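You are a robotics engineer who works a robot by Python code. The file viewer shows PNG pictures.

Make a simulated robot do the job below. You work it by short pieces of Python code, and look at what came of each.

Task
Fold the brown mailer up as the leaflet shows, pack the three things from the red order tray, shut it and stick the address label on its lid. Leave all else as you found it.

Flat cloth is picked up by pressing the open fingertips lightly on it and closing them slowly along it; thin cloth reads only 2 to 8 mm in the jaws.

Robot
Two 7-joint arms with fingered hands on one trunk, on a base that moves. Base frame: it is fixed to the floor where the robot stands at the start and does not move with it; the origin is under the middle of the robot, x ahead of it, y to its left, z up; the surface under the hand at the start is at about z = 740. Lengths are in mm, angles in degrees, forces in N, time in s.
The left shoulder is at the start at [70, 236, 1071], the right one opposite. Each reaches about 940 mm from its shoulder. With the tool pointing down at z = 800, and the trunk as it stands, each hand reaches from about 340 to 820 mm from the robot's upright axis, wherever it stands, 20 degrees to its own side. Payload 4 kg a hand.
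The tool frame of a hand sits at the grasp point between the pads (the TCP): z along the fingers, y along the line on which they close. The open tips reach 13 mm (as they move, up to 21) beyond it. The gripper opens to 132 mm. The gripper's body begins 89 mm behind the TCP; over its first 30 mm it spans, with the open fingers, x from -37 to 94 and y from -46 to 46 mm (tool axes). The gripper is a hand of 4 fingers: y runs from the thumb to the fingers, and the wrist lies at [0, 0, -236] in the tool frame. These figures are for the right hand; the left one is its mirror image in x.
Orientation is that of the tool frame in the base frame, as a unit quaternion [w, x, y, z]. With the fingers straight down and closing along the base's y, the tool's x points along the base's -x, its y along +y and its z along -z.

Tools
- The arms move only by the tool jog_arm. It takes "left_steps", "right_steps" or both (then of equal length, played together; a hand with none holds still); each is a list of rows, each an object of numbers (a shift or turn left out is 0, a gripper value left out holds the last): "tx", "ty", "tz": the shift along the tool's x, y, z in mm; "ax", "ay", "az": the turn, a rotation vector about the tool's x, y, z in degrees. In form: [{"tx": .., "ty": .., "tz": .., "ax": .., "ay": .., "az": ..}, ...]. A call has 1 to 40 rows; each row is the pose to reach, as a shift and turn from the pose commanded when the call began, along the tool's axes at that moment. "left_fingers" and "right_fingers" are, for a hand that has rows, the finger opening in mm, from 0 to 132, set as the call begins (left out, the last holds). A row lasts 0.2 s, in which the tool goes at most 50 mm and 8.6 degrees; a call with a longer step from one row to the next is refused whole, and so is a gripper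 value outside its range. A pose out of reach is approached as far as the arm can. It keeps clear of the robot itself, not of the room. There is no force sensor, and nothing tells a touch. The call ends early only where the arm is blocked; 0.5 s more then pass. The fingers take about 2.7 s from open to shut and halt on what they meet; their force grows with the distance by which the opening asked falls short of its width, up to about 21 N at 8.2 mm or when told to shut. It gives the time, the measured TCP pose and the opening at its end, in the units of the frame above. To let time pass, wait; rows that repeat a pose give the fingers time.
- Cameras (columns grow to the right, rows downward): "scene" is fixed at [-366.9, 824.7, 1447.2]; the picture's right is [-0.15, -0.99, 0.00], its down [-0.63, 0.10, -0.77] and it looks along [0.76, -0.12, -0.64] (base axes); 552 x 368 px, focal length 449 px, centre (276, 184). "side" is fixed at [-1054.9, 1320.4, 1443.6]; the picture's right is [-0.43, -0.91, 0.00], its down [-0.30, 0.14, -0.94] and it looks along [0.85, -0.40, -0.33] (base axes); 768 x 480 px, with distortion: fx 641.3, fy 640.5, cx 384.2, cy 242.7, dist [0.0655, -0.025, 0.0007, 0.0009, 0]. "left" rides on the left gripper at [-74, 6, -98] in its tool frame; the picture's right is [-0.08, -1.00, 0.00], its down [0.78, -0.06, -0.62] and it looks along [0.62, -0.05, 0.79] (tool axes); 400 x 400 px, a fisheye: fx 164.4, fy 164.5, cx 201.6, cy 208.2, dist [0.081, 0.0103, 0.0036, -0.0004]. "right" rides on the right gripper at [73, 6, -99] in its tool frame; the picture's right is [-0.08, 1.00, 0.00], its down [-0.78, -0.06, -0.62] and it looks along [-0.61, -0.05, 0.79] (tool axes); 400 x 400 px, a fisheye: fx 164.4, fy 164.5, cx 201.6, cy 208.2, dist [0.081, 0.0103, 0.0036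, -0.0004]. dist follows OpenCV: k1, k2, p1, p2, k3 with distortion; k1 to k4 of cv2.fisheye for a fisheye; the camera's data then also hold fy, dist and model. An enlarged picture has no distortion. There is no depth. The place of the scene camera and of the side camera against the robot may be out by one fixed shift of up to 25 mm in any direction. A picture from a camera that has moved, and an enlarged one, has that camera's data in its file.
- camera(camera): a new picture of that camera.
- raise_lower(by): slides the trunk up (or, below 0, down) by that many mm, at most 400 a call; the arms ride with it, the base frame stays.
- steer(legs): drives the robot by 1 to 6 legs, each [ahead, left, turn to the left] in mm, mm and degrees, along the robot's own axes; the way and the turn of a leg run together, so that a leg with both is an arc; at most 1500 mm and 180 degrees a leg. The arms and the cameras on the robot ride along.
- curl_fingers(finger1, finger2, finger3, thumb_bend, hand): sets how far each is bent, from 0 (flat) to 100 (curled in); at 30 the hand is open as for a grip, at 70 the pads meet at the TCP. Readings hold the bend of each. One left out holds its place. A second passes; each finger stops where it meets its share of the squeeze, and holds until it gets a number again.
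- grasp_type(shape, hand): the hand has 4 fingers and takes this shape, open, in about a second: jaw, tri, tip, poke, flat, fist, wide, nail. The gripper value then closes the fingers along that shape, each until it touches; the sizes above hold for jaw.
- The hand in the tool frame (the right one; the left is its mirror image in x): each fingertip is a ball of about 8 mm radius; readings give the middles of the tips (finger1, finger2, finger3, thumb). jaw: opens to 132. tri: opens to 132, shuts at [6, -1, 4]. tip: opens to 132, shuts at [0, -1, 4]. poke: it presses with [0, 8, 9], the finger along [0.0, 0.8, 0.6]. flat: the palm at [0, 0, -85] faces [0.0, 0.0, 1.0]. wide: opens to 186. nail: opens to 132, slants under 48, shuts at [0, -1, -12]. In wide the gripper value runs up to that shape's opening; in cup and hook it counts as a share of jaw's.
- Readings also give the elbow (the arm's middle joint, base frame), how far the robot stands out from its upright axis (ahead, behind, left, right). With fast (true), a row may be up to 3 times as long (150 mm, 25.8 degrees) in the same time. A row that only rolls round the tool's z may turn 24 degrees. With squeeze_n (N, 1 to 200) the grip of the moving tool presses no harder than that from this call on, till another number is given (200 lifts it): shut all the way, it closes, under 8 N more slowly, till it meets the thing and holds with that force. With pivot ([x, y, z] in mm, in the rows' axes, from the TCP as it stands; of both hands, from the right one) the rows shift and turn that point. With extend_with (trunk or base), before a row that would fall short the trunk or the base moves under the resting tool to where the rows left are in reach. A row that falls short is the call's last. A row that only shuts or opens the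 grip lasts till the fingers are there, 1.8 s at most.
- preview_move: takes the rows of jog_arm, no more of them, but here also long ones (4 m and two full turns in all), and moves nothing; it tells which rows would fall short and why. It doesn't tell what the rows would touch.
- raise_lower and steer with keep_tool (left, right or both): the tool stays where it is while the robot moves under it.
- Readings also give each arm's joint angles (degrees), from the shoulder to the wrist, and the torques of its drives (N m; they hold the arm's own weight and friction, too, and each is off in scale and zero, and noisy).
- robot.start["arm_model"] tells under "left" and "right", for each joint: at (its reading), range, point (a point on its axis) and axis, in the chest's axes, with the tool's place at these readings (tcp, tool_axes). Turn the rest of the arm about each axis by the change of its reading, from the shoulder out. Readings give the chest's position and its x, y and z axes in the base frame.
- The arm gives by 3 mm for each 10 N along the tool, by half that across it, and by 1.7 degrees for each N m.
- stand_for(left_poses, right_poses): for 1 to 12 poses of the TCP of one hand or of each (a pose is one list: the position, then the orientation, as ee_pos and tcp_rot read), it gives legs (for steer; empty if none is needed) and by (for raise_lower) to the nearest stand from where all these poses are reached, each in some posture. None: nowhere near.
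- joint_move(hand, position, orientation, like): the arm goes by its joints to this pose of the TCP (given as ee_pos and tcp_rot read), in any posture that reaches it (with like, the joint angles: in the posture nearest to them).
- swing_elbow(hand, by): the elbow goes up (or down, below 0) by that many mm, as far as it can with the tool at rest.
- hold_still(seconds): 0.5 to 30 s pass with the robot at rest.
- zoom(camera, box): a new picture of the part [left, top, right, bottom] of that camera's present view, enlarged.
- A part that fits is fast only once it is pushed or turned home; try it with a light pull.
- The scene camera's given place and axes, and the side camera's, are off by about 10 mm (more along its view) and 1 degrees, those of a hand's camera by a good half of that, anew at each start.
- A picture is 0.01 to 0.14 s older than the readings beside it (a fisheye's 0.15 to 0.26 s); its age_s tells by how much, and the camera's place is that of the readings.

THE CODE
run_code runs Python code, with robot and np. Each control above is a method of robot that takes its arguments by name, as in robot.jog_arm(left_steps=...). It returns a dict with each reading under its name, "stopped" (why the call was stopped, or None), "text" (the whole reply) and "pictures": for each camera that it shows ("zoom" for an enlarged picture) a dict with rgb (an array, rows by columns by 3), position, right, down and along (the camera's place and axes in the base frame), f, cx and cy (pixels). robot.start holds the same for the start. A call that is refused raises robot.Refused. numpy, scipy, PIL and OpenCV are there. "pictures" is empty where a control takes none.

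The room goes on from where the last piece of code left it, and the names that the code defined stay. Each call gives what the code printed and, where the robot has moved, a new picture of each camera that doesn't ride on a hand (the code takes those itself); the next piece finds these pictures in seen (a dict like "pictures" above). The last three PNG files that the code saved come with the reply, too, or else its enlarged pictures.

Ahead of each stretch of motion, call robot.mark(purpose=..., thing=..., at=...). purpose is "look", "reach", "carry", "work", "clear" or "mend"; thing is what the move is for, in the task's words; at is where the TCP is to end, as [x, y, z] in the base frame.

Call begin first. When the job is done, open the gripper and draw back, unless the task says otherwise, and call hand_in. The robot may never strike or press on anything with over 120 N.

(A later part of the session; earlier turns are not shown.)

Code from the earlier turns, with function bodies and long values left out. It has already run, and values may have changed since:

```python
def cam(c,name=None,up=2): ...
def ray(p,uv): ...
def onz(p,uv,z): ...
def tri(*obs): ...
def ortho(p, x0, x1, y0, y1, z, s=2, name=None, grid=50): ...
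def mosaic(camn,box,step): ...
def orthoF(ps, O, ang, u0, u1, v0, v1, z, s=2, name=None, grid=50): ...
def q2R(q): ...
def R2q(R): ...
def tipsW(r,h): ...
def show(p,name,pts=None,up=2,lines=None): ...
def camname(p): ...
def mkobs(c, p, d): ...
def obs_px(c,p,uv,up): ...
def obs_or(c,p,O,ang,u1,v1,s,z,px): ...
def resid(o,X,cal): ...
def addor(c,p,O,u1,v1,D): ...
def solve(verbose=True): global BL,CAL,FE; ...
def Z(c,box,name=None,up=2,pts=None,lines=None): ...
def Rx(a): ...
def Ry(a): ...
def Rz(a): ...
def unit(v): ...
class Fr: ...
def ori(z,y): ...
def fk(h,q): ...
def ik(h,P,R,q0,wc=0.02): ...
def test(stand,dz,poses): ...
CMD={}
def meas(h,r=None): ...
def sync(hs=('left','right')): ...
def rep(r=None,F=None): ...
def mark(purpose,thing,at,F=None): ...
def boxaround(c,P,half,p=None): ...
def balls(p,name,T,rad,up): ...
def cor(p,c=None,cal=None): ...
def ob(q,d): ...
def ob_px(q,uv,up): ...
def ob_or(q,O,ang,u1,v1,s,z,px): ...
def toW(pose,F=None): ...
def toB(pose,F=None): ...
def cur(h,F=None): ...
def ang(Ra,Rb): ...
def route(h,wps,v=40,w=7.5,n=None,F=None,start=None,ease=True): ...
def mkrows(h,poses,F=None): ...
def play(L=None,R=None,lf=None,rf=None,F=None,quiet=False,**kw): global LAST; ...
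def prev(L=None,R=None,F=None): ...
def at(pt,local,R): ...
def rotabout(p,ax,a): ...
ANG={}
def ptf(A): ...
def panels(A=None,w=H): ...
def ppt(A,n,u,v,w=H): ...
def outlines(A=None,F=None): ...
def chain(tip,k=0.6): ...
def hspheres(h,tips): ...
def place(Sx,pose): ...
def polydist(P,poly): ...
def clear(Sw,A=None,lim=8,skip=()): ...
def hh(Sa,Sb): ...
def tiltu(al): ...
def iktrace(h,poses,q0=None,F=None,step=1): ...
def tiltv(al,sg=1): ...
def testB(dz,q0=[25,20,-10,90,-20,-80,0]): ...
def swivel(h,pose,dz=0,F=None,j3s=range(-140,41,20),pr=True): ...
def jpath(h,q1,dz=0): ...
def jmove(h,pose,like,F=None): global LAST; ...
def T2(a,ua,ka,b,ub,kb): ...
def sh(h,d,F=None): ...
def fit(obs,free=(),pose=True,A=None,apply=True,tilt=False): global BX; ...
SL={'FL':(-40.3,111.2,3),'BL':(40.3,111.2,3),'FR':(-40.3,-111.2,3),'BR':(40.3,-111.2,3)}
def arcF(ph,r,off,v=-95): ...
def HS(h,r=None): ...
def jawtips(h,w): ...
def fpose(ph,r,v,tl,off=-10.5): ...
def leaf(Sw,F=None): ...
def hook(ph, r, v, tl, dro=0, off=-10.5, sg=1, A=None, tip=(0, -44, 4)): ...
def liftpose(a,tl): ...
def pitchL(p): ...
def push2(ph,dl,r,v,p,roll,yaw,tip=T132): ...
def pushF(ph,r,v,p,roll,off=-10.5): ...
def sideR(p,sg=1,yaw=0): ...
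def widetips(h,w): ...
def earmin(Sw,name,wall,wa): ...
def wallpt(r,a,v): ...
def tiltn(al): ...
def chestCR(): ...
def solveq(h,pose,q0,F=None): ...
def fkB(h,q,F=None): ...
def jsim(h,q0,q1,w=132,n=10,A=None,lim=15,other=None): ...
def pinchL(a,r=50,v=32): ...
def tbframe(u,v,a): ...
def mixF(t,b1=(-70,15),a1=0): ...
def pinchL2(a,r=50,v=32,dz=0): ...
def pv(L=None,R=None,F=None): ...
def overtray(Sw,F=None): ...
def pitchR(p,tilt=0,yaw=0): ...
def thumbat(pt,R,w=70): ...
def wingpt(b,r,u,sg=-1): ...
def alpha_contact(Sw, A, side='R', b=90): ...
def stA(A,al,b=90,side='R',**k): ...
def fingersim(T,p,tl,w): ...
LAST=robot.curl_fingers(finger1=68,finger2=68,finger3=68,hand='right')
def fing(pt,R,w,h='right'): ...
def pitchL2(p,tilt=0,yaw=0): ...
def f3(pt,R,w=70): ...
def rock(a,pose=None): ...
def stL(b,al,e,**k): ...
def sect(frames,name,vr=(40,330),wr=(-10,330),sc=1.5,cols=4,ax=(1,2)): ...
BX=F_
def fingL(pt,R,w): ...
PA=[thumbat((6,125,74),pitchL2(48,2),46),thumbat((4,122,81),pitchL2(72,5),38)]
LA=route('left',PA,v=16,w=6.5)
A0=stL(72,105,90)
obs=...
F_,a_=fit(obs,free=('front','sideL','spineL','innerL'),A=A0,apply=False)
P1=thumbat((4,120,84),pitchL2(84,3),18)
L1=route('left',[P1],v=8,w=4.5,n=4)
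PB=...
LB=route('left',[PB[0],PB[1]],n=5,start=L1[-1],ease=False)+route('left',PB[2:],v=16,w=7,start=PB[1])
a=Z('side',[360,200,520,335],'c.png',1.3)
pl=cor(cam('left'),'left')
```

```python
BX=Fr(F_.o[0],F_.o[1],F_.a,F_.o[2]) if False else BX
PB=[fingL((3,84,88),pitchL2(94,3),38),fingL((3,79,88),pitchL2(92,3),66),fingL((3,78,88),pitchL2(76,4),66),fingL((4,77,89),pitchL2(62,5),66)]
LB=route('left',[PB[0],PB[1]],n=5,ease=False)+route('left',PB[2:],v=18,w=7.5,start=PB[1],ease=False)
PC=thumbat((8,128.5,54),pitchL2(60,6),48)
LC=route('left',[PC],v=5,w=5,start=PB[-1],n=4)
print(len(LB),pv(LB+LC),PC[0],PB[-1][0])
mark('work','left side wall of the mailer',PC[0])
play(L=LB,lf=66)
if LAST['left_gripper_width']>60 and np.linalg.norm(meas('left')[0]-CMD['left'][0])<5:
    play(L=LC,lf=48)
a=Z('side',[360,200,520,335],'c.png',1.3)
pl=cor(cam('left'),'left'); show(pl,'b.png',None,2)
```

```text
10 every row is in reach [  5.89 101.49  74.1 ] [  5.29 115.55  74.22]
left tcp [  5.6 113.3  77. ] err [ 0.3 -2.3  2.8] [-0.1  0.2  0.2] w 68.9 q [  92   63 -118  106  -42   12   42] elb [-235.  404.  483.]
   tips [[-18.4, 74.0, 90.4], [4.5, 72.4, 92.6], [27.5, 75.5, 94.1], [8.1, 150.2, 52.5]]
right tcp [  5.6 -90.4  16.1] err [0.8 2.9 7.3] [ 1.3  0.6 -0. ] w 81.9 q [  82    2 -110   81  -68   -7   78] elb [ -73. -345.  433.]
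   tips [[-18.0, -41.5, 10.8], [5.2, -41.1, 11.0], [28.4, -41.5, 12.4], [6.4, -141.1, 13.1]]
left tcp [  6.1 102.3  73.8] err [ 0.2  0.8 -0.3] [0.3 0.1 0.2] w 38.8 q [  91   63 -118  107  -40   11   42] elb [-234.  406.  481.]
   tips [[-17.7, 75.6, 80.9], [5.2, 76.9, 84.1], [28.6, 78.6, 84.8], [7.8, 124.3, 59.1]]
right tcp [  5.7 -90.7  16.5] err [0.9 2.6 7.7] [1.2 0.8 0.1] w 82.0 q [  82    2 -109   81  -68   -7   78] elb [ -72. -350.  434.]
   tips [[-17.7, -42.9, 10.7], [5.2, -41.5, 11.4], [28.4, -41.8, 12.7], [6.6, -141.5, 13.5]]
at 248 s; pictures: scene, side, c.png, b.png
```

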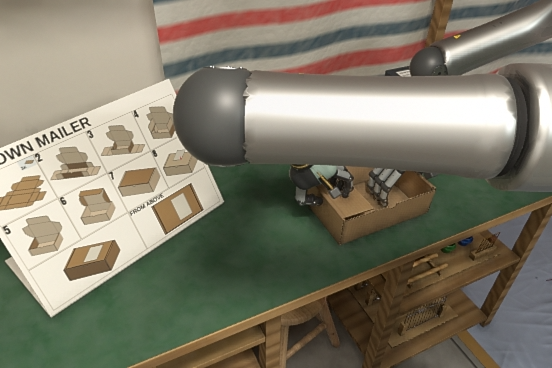

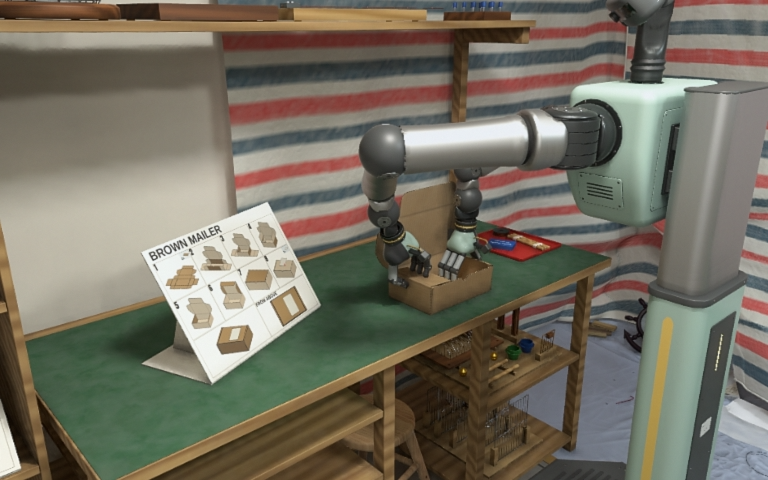

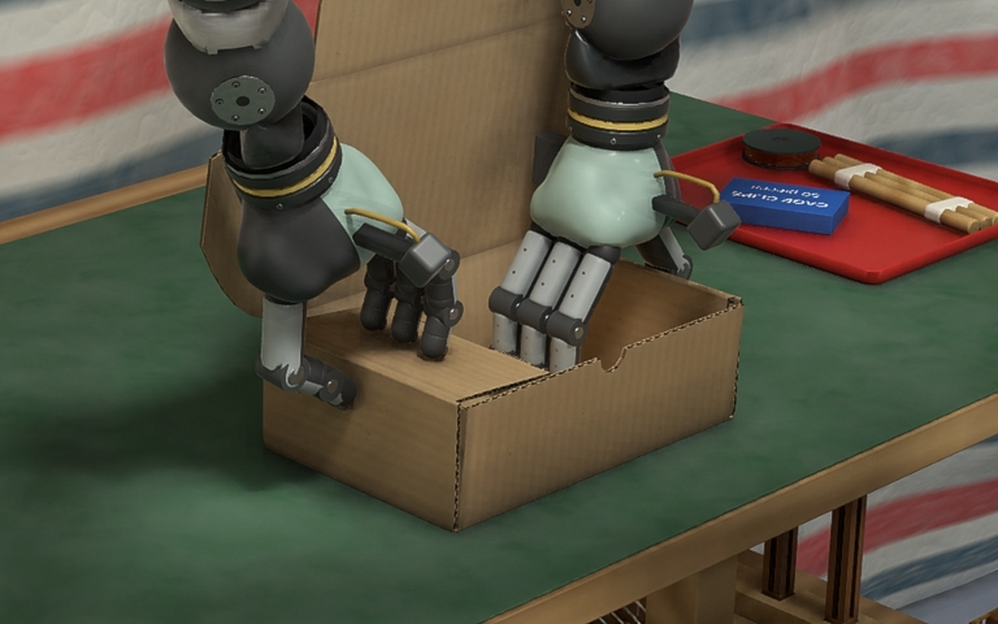

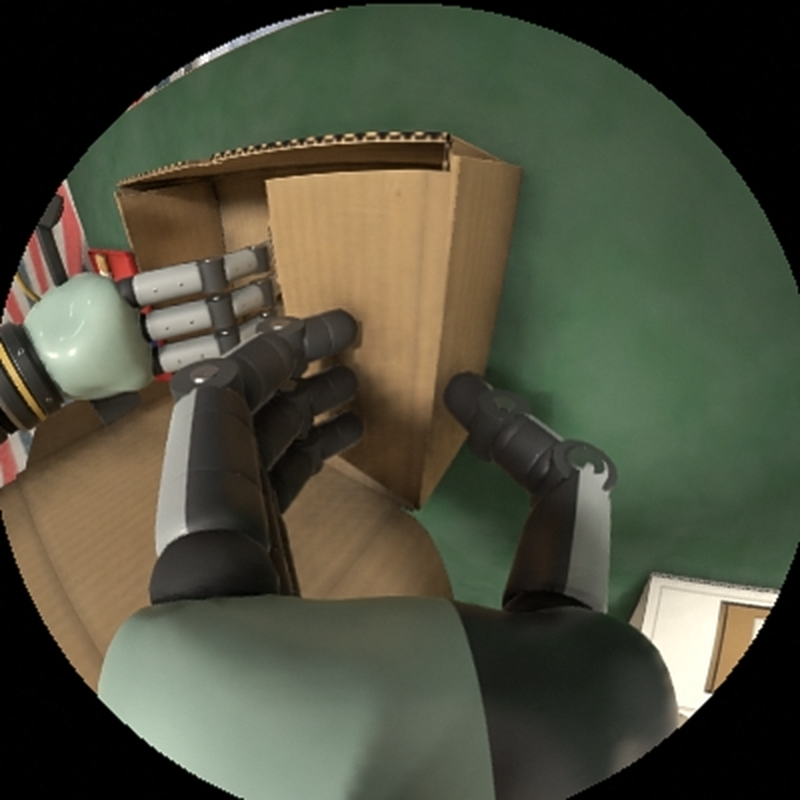

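```python
WE=37
PR=[thumbat((6,126,46),pitchL2(74,8),WE),thumbat((5,125.5,32),pitchL2(87,9),WE)]
LR=route('left',PR,v=9,w=5);print(len(LR),pv(LR),PR[-1][0])
A=stL(90,150,90,back=88,front=88)
for P_ in PR:
    Sw=place(hspheres('left',jawtips('left',WE)),P_);print(alpha_contact(Sw,A,'L'),clear(Sw,A,10))
mark('work','left inner wall of the mailer',PR[-1][0])
play(L=LR)
a=Z('side',[360,200,520,335],'c.png',1.3)
pl=cor(cam('left'),'left'); show(pl,'b.png',None,2)
pr=cor(cam('right'),'right'); show(pr,'a.png',None,2)
```

```text
7 every row is in reach [ 4.15 97.75 37.39]
(131, 'tip1') {'earFL': ('thtip', 6.1), 'earBL': ('thtip', 1.0), 'sideL': ('thtip', -2.3)}
(185, 'thtip') {'earFL': ('thtip', 4.7), 'earBL': ('thtip', 0.5), 'sideL': ('thtip', -2.8), 'innerL': ('tip1', 1.8)}
left tcp [ 4.6 98.4 38.9] err [0.5 0.7 1.6] [-0.3  0.2  0.2] w 47.7 q [  93   46 -122  111  -54  -14   61] elb [-153.  338.  486.]
   tips [[-17.3, 65.1, 31.9], [5.1, 66.3, 35.5], [28.0, 66.3, 39.8], [5.2, 131.0, 33.4]]
right tcp [  5.7 -91.8  15.3] err [0.9 1.5 6.5] [1.1 0.8 0.1] w 82.0 q [  82    2 -109   81  -69   -7   78] elb [ -73. -350.  432.]
   tips [[-17.8, -42.9, 9.6], [5.2, -42.5, 10.1], [28.4, -42.9, 11.4], [6.6, -142.5, 12.4]]
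at 250 s; pictures: scene, side, c.png, b.png, a.png
```

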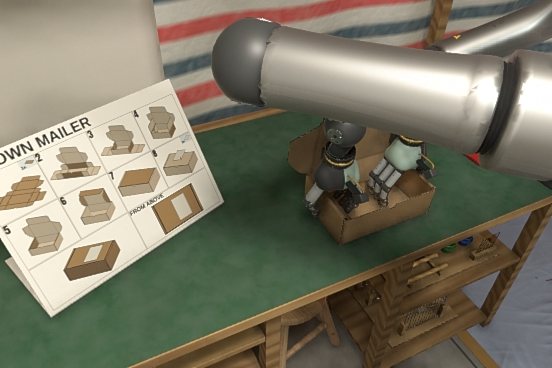

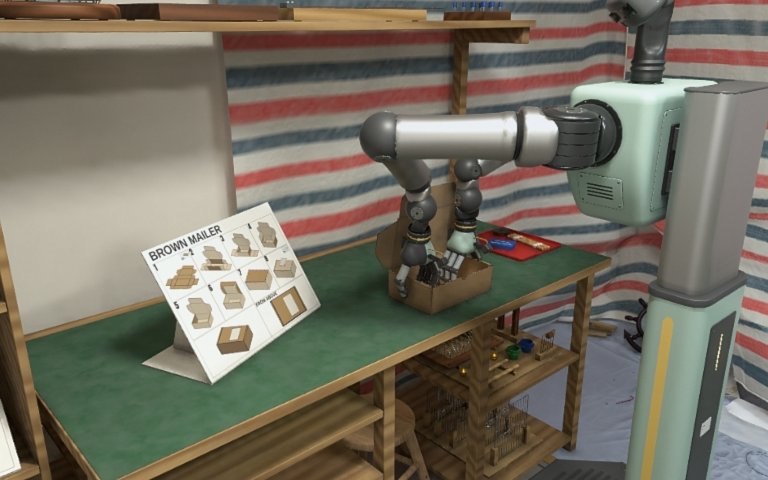

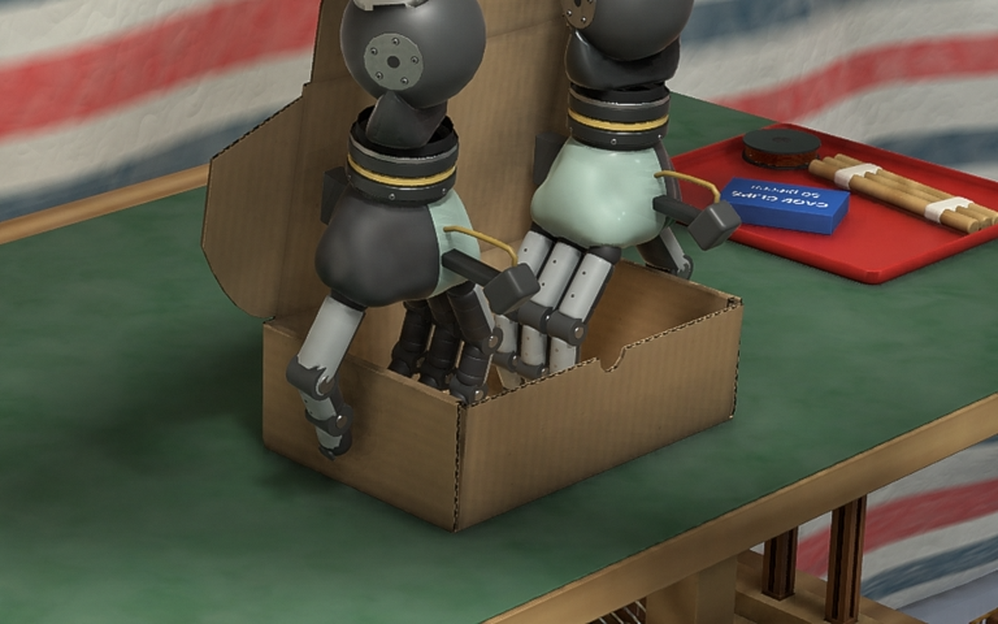

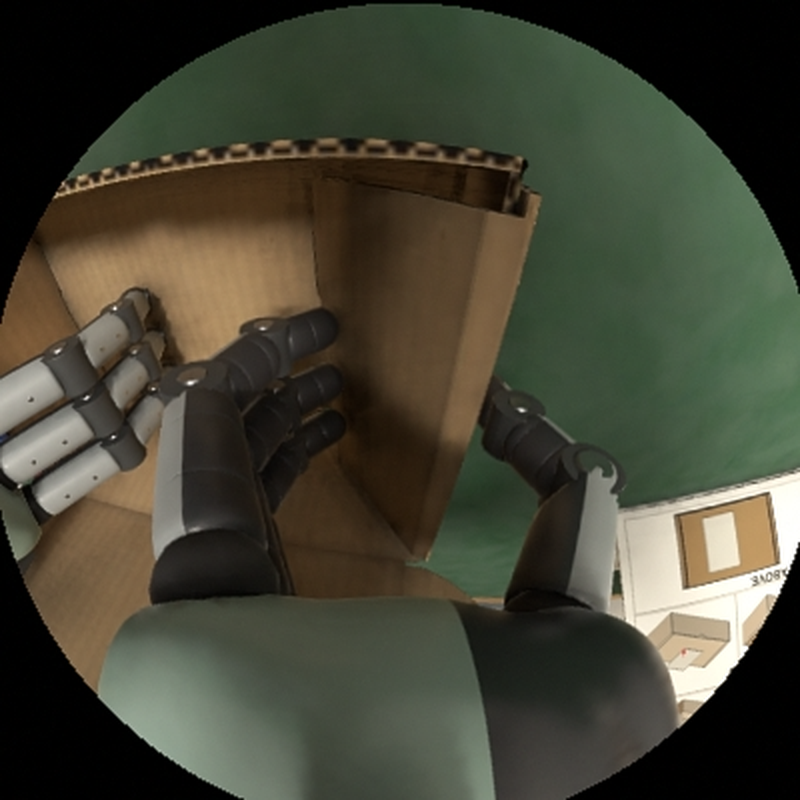

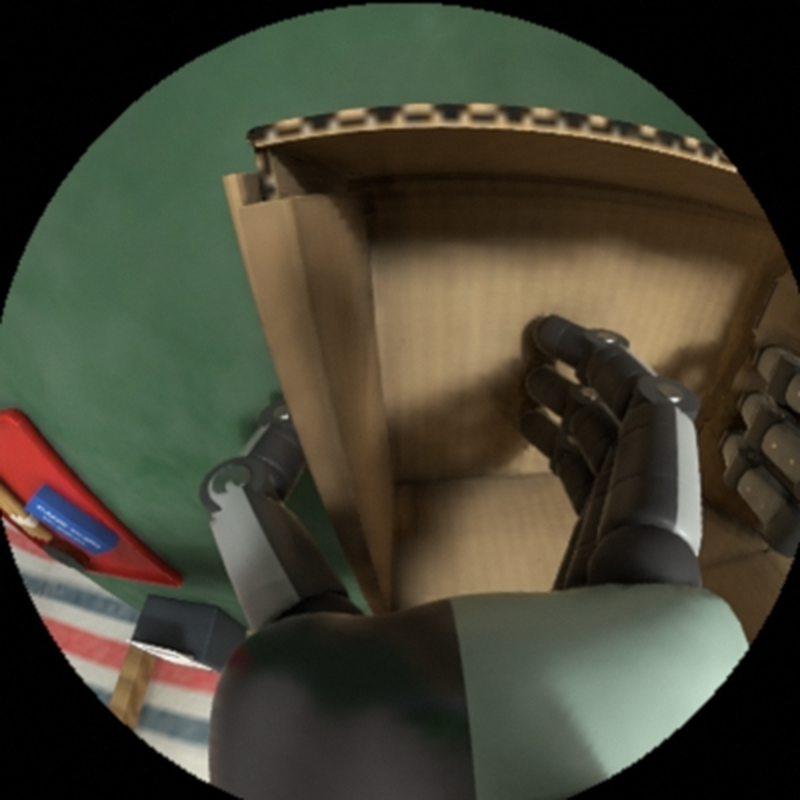

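```python
P1=(np.array([4,103.,32]),pitchL2(88,8));P2=(np.array([3,107.,24]),pitchL2(88,7))
mark('work','left inner wall of the mailer',P2[0])
play(L=route('left',[P1],n=3),lf=30)
t=BX.b(tipsW(LAST,'left'))
if t[1,1]>74:
    play(L=route('left',[P2],n=3),lf=20)
a=Z('side',[360,200,520,335],'c.png',1.3)
pl=cor(cam('left'),'left'); show(pl,'b.png',None,2)
pr=Z('right',[320,110,400,270],'a.png',2)
```

```text
left tcp [  3.7 102.9  33. ] err [-0.3 -0.1  1. ] [-0.1  0.2  0.2] w 36.2 q [  92   45 -122  110  -55  -14   61] elb [-150.  332.  483.]
   tips [[-18.6, 72.5, 25.6], [4.8, 75.1, 29.1], [26.5, 76.8, 31.9], [3.7, 126.6, 29.0]]
right tcp [  5.7 -91.8  15.6] err [0.9 1.5 6.8] [1.3 0.8 0.2] w 82.4 q [  82    2 -109   81  -69   -7   78] elb [ -73. -350.  432.]
   tips [[-17.9, -43.0, 10.0], [5.1, -42.5, 10.5], [28.3, -42.8, 11.9], [6.7, -142.5, 12.6]]
left tcp [  3.7 105.8  27.3] err [ 0.7 -1.2  3.3] [-0.2 -0.1  0.2] w 27.5 q [  92   45 -122  108  -55  -13   60] elb [-150.  334.  481.]
   tips [[-18.7, 82.3, 21.9], [4.3, 83.1, 24.4], [27.1, 84.2, 26.5], [4.5, 123.5, 24.9]]
right tcp [  5.5 -91.9  15.1] err [0.7 1.3 6.3] [1.2 0.4 0.1] w 81.8 q [  82    2 -110   81  -69   -7   78] elb [ -74. -348.  429.]
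   tips [[-18.0, -43.1, 9.3], [5.0, -42.7, 9.9], [28.3, -43.0, 11.4], [6.5, -142.7, 12.2]]
at 252 s; pictures: scene, side, c.png, b.png, a.png
```

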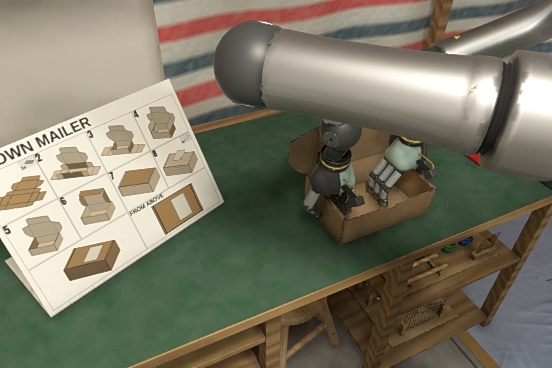

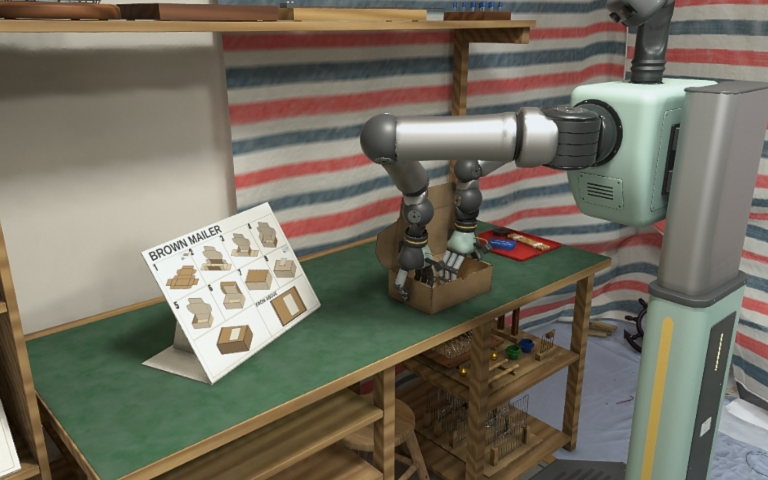

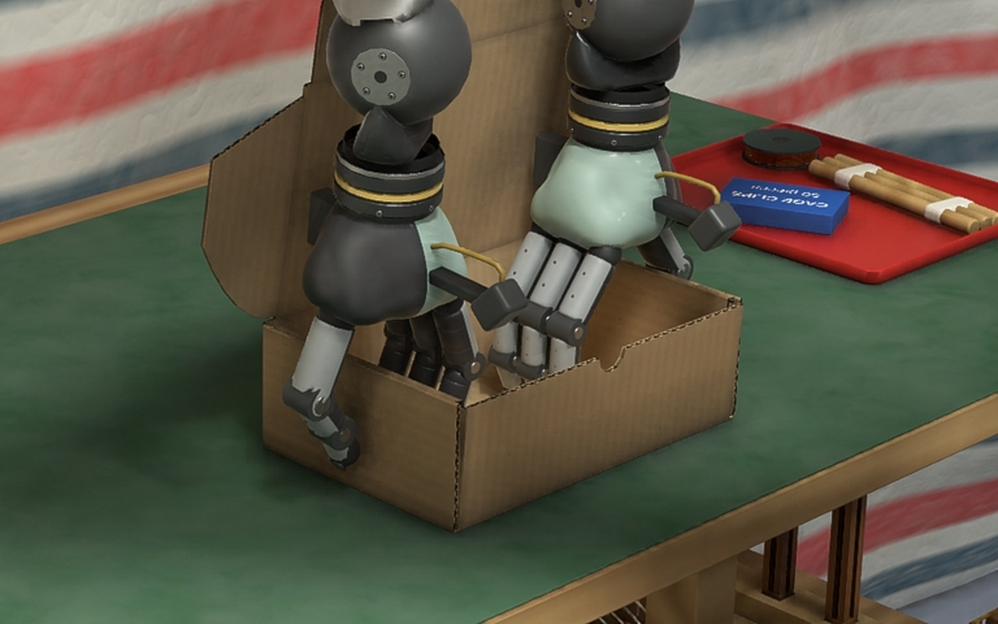

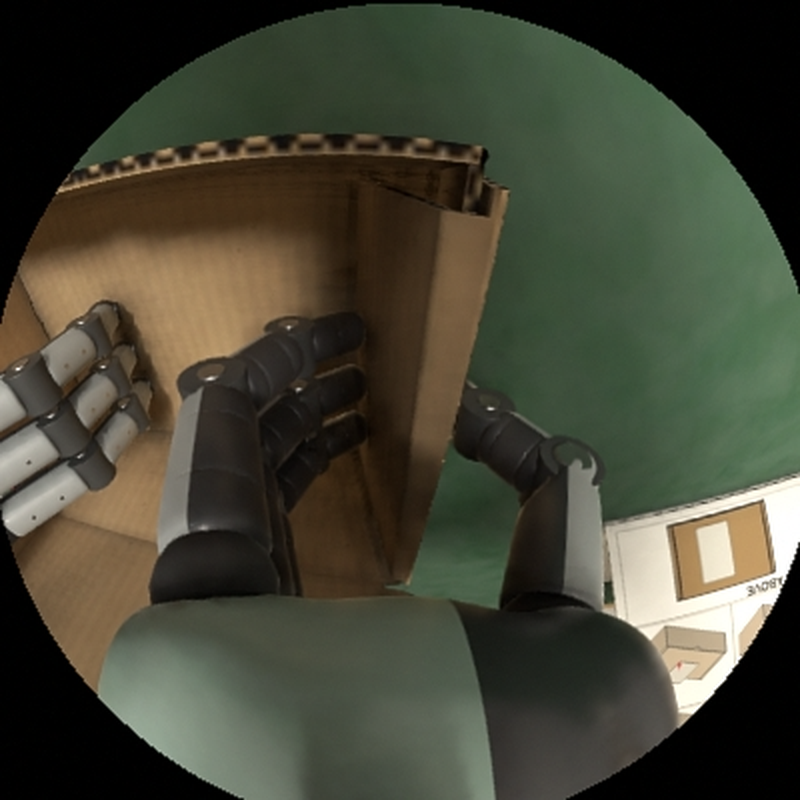

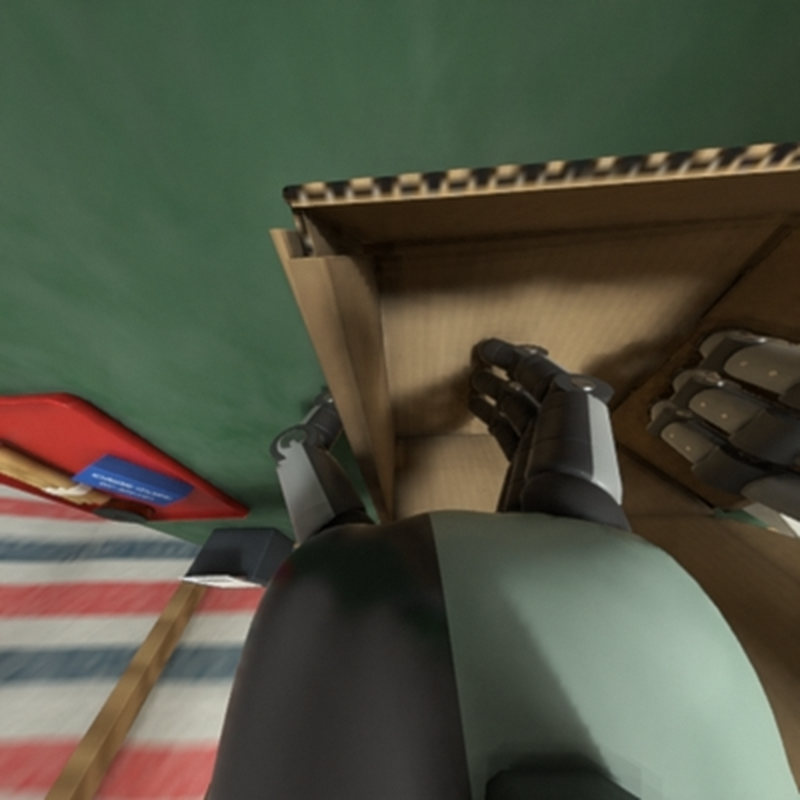

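```python
A0=stL(90,160,90,back=88,front=88)
obs=[(a,(465,406),1.3,'front',(-150,114.5,1.5)),(a,(742,305),1.3,'front',(-150,-114.5,1.5)),(a,(456,531),1.3,'base',(-77,117.8,0.5)),(a,(263,446),1.3,'base',(77,117.8,0.5)),
(a,(457,401),1.3,'sideL',(-77.4,192.2,1.5)),(a,(262,324),1.3,'sideL',(77.4,192.2,0.5)),
(pl,(508,188),2,'sideL',(-77.4,192.2,0.5)),(pl,(360,180),2,'innerL',(-70.3,271.4,0)),(pl,(484,150),2,'front',(-150,114.5,1.5)),(pl,(410,584),2,'sideL',(77.4,192.2,0.5))]
F_,a_=fit(obs,free=('front','sideL','innerL'),A=A0,apply=False)
print(panels(a_)['innerL'].round(1),F_.b(tipsW(LAST,'left')).round(1))
a=Z('side',[360,200,520,335],'c.png',1.3,lines=outlines(a_,F_))
show(pl,'b.png',None,2.5,outlines(a_,F_))
```

```text
res [2.2 0.1 1.9 1.6 3.1 2.2 1.5 1.6 1.6 0.8]
box in table frame [-46.6  54.    0. ] -0.07  {'front': 85.6, 'sideL': 90.2, 'innerL': 82.0}
[[ 73.5 111.   77. ]
 [ 70.3  88.8   7.9]
 [-70.3  88.8   7.9]
 [-73.5 111.   77. ]] [[-21.1  84.4  21.9]
 [  2.   85.2  24.4]
 [ 24.7  86.3  26.5]
 [  2.2 125.6  24.9]]
at 252 s; pictures: c.png, b.png
```

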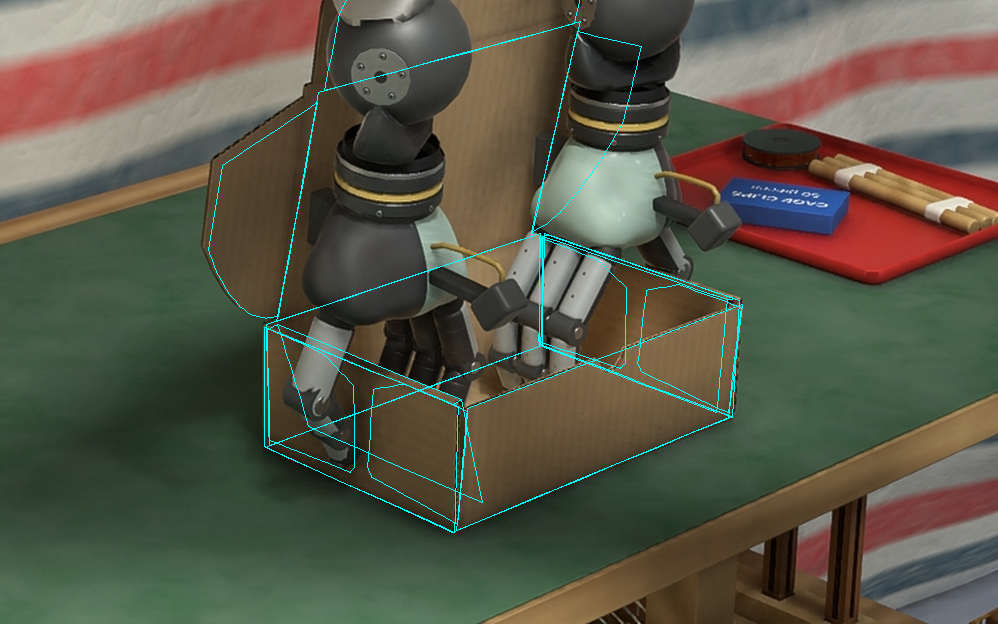

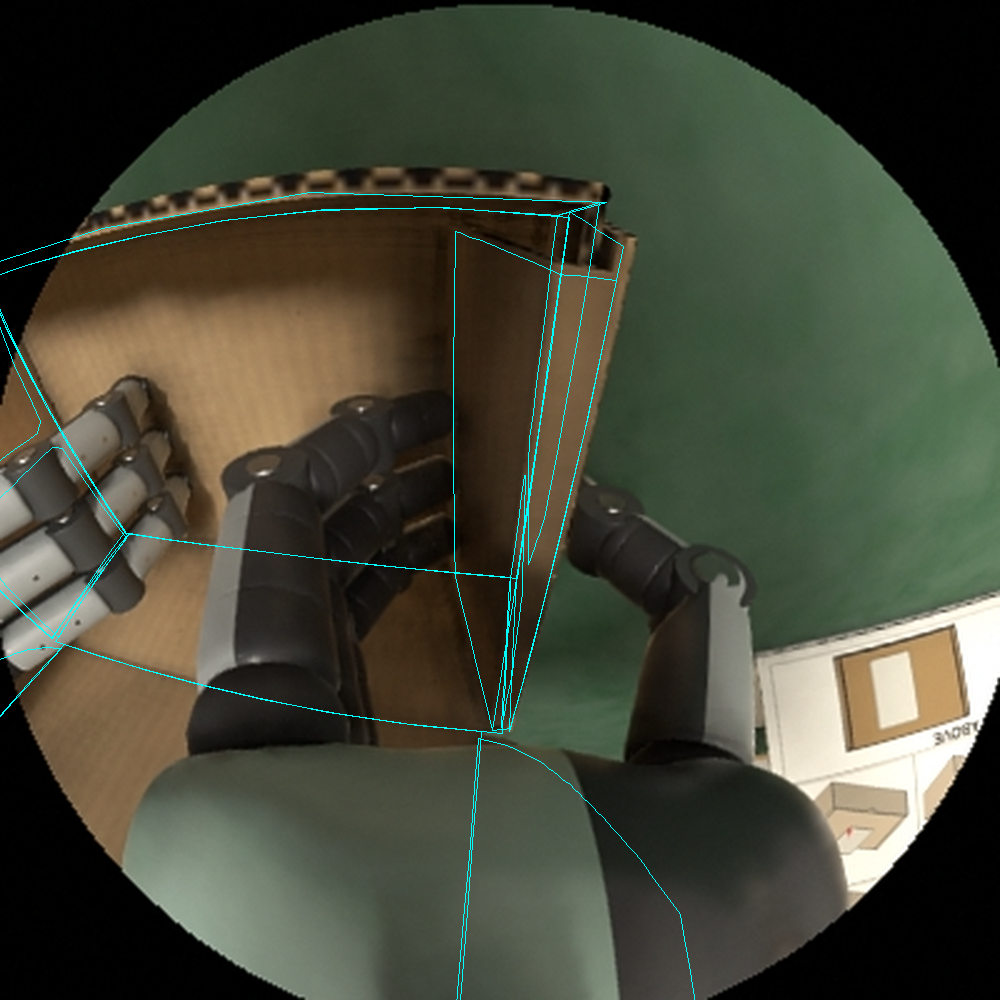

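```python
BX=F_;ANG.update(front=85.6,back=85.5,lid=8,earFL=90,earBL=90,sideL=90,spineL=80,innerL=82)
P3=(np.array([1,113.,27]),pitchL2(88,7))
mark('work','left inner wall of the mailer',P3[0])
play(L=route('left',[P3],n=4),lf=0)
a=Z('side',[360,200,520,335],'c.png',1.3)
pl=cor(cam('left'),'left'); show(pl,'b.png',[BX.w(p) for p in SL.values()],2.5)
pr=cor(cam('right'),'right'); show(pr,'a.png',None,2.5)
```

```text
left tcp [  0.1 110.1  28.9] err [-0.9 -2.9  1.9] [-0.3 -0.2 -0.1] w 24.2 q [  92   46 -122  109  -55  -13   59] elb [-155.  338.  482.]
   tips [[-22.2, 88.1, 21.6], [0.0, 89.4, 24.0], [23.2, 88.9, 27.9], [0.6, 127.2, 26.0]]
right tcp [  3.3 -90.1  15.4] err [0.8 1.  6.6] [1.3 0.8 0.1] w 82.4 q [  82    2 -109   81  -69   -7   78] elb [ -74. -346.  432.]
   tips [[-20.2, -41.3, 9.8], [2.8, -40.9, 10.4], [26.0, -41.2, 11.7], [4.3, -140.9, 12.3]]
at 253 s; pictures: scene, side, c.png, b.png, a.png
```

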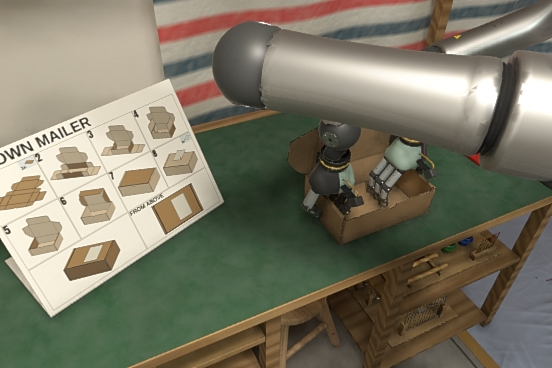

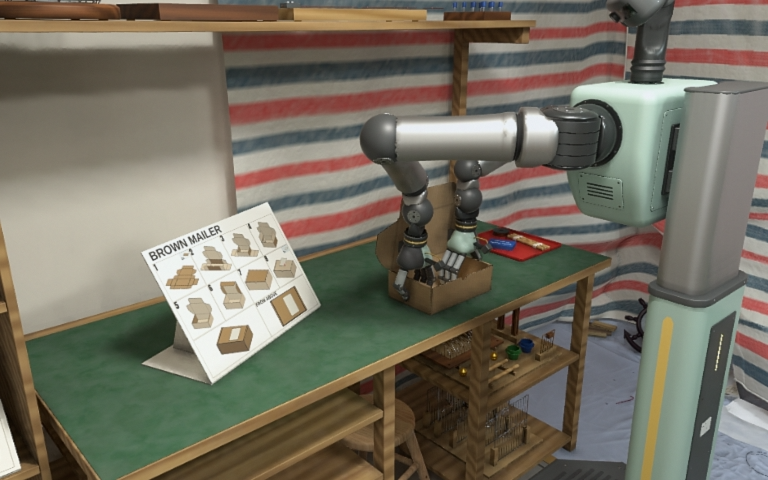

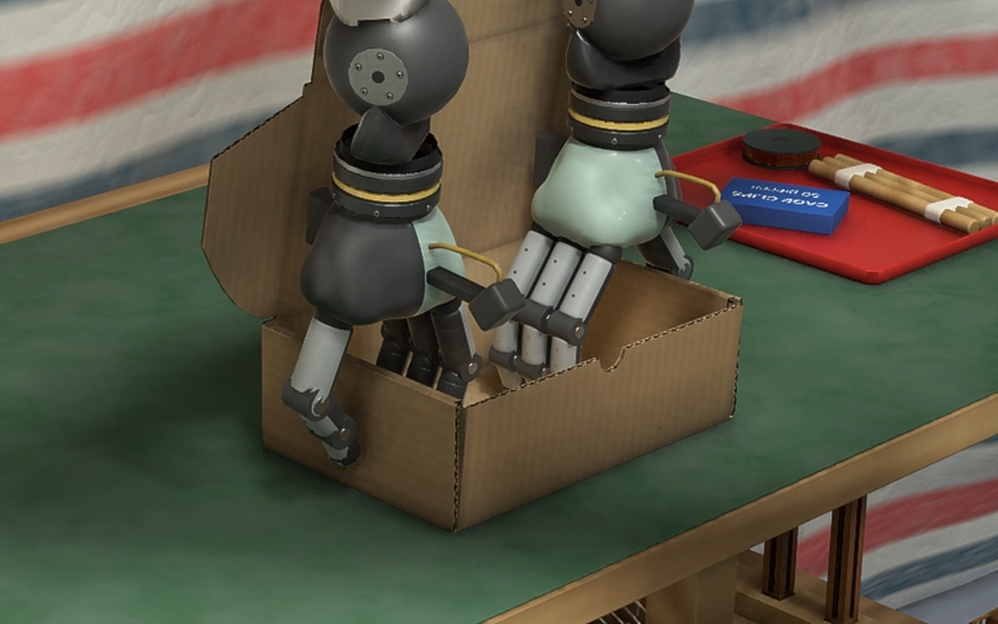

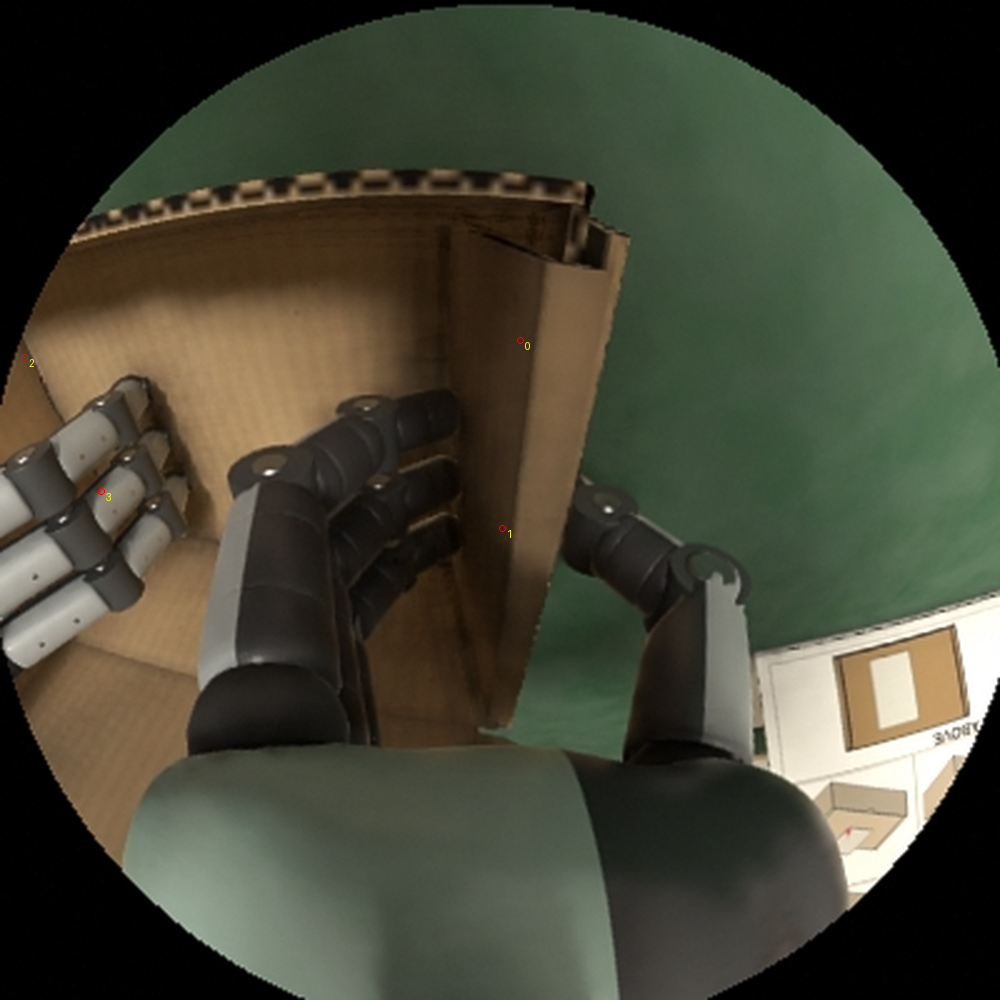

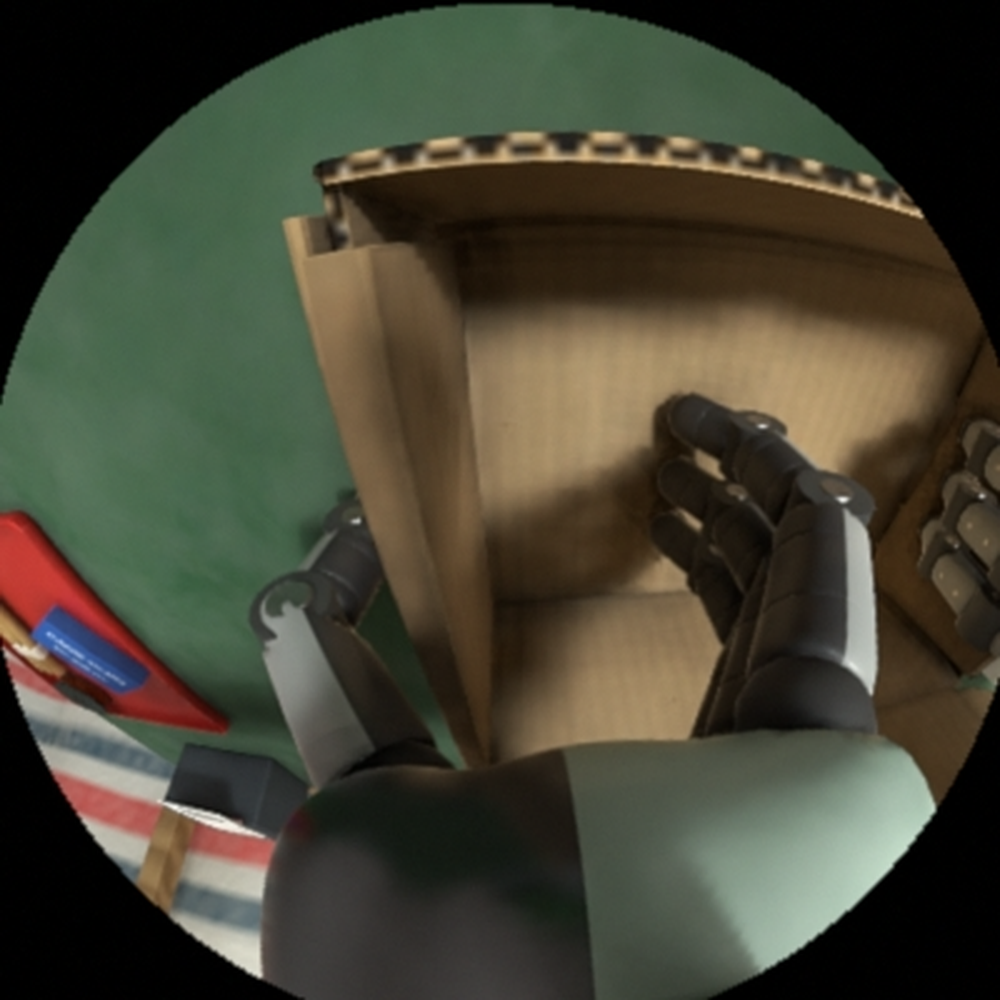

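```python
P4=(np.array([1,113.5,30]),pitchL2(76,7))
mark('work','left inner wall of the mailer',P4[0])
play(L=route('left',[P4],n=5),lf=0)
a=Z('side',[360,200,520,335],'c.png',1.3)
pl=cor(cam('left'),'left'); show(pl,'b.png',[BX.w(p) for p in SL.values()],2.5)
```

```text
left tcp [  0.8 113.9  27.1] err [-0.2  0.4 -2.9] [0.2 0.3 0.1] w 18.3 q [  91   54 -122  108  -44   -5   48] elb [-193.  375.  474.]
   tips [[-21.7, 99.1, 24.8], [1.2, 99.2, 27.0], [24.6, 100.9, 29.4], [1.6, 125.2, 22.9]]
right tcp [  3.3 -89.1  15.5] err [0.8 2.  6.7] [1.2 0.9 0.2] w 82.1 q [  82    2 -110   81  -68   -7   78] elb [ -75. -345.  433.]
   tips [[-20.3, -40.3, 9.9], [2.7, -39.9, 10.4], [25.9, -40.1, 11.6], [4.3, -139.9, 12.5]]
at 255 s; pictures: scene, side, c.png, b.png
```

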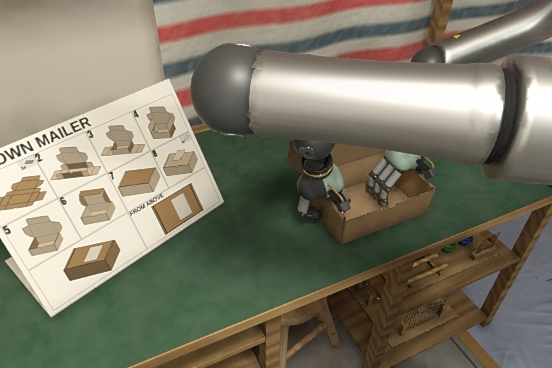

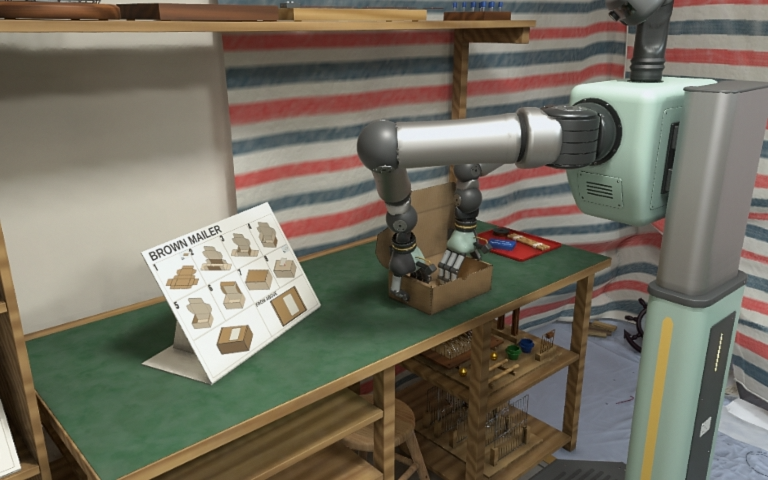

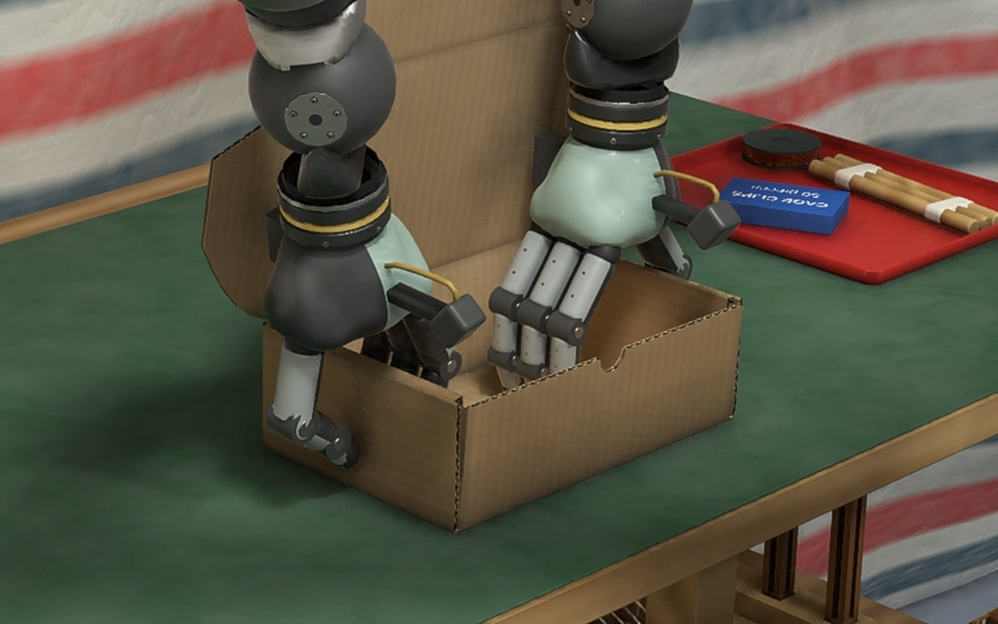

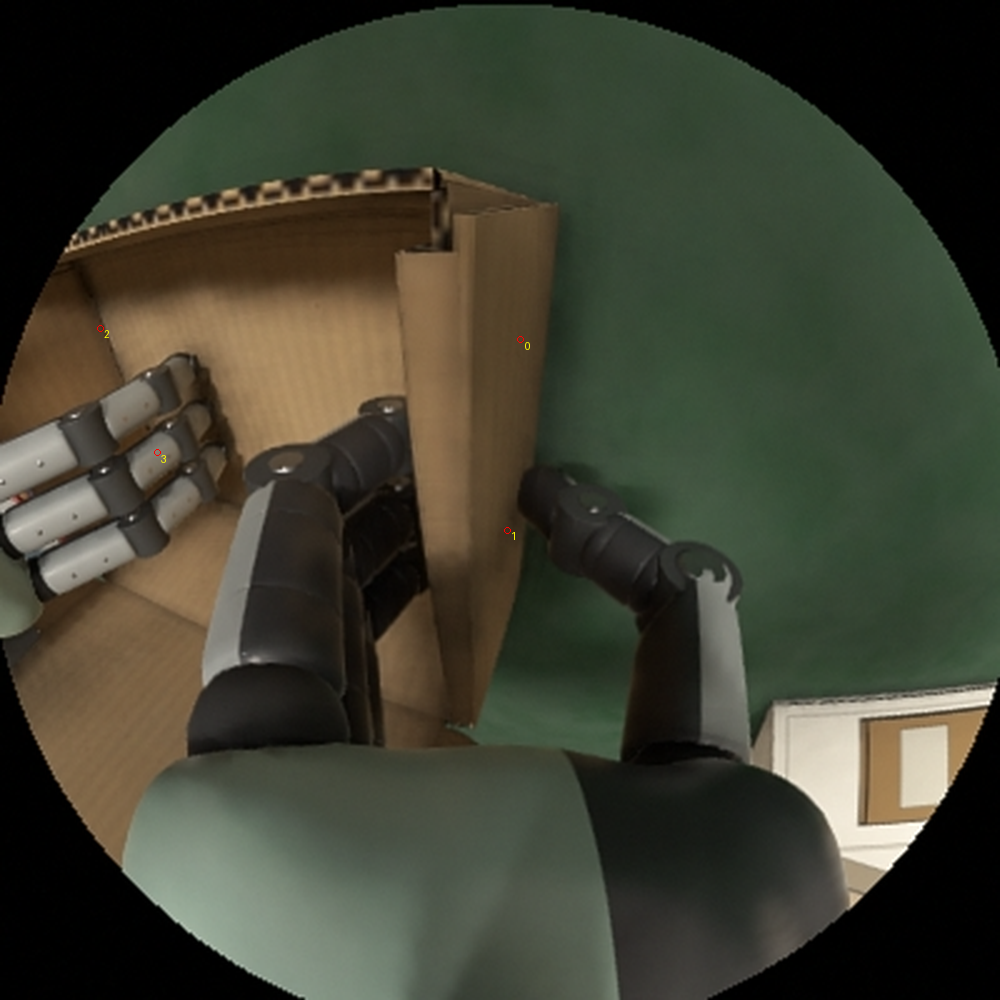

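```python
P5=(np.array([1,112.5,25]),pitchL2(91,7))
mark('work','left inner wall of the mailer',P5[0])
play(L=route('left',[P5],n=5))
a=Z('side',[360,200,520,335],'c.png',1.3)
pl=cor(cam('left'),'left'); show(pl,'b.png',[BX.w(p) for p in SL.values()],2.5)
pr=cor(cam('right'),'right'); show(pr,'a.png',None,2.5)
```

```text
left tcp [ -0.5 114.3  28. ] err [-1.5  1.8  3. ] [-0.2 -0.1 -0.4] w 12.4 q [  92   43 -122  108  -57  -14   62] elb [-148.  326.  483.]
   tips [[-23.9, 103.3, 22.0], [-0.6, 103.9, 25.0], [22.8, 103.3, 27.3], [0.0, 125.9, 26.9]]
right tcp [  3.2 -89.8  15.3] err [0.7 1.3 6.5] [1.2 0.8 0.2] w 82.0 q [  82    2 -110   81  -68   -7   78] elb [ -77. -345.  434.]
   tips [[-20.4, -41.0, 9.7], [2.6, -40.6, 10.2], [25.8, -40.8, 11.5], [4.2, -140.6, 12.4]]
at 257 s; pictures: scene, side, c.png, b.png, a.png
```

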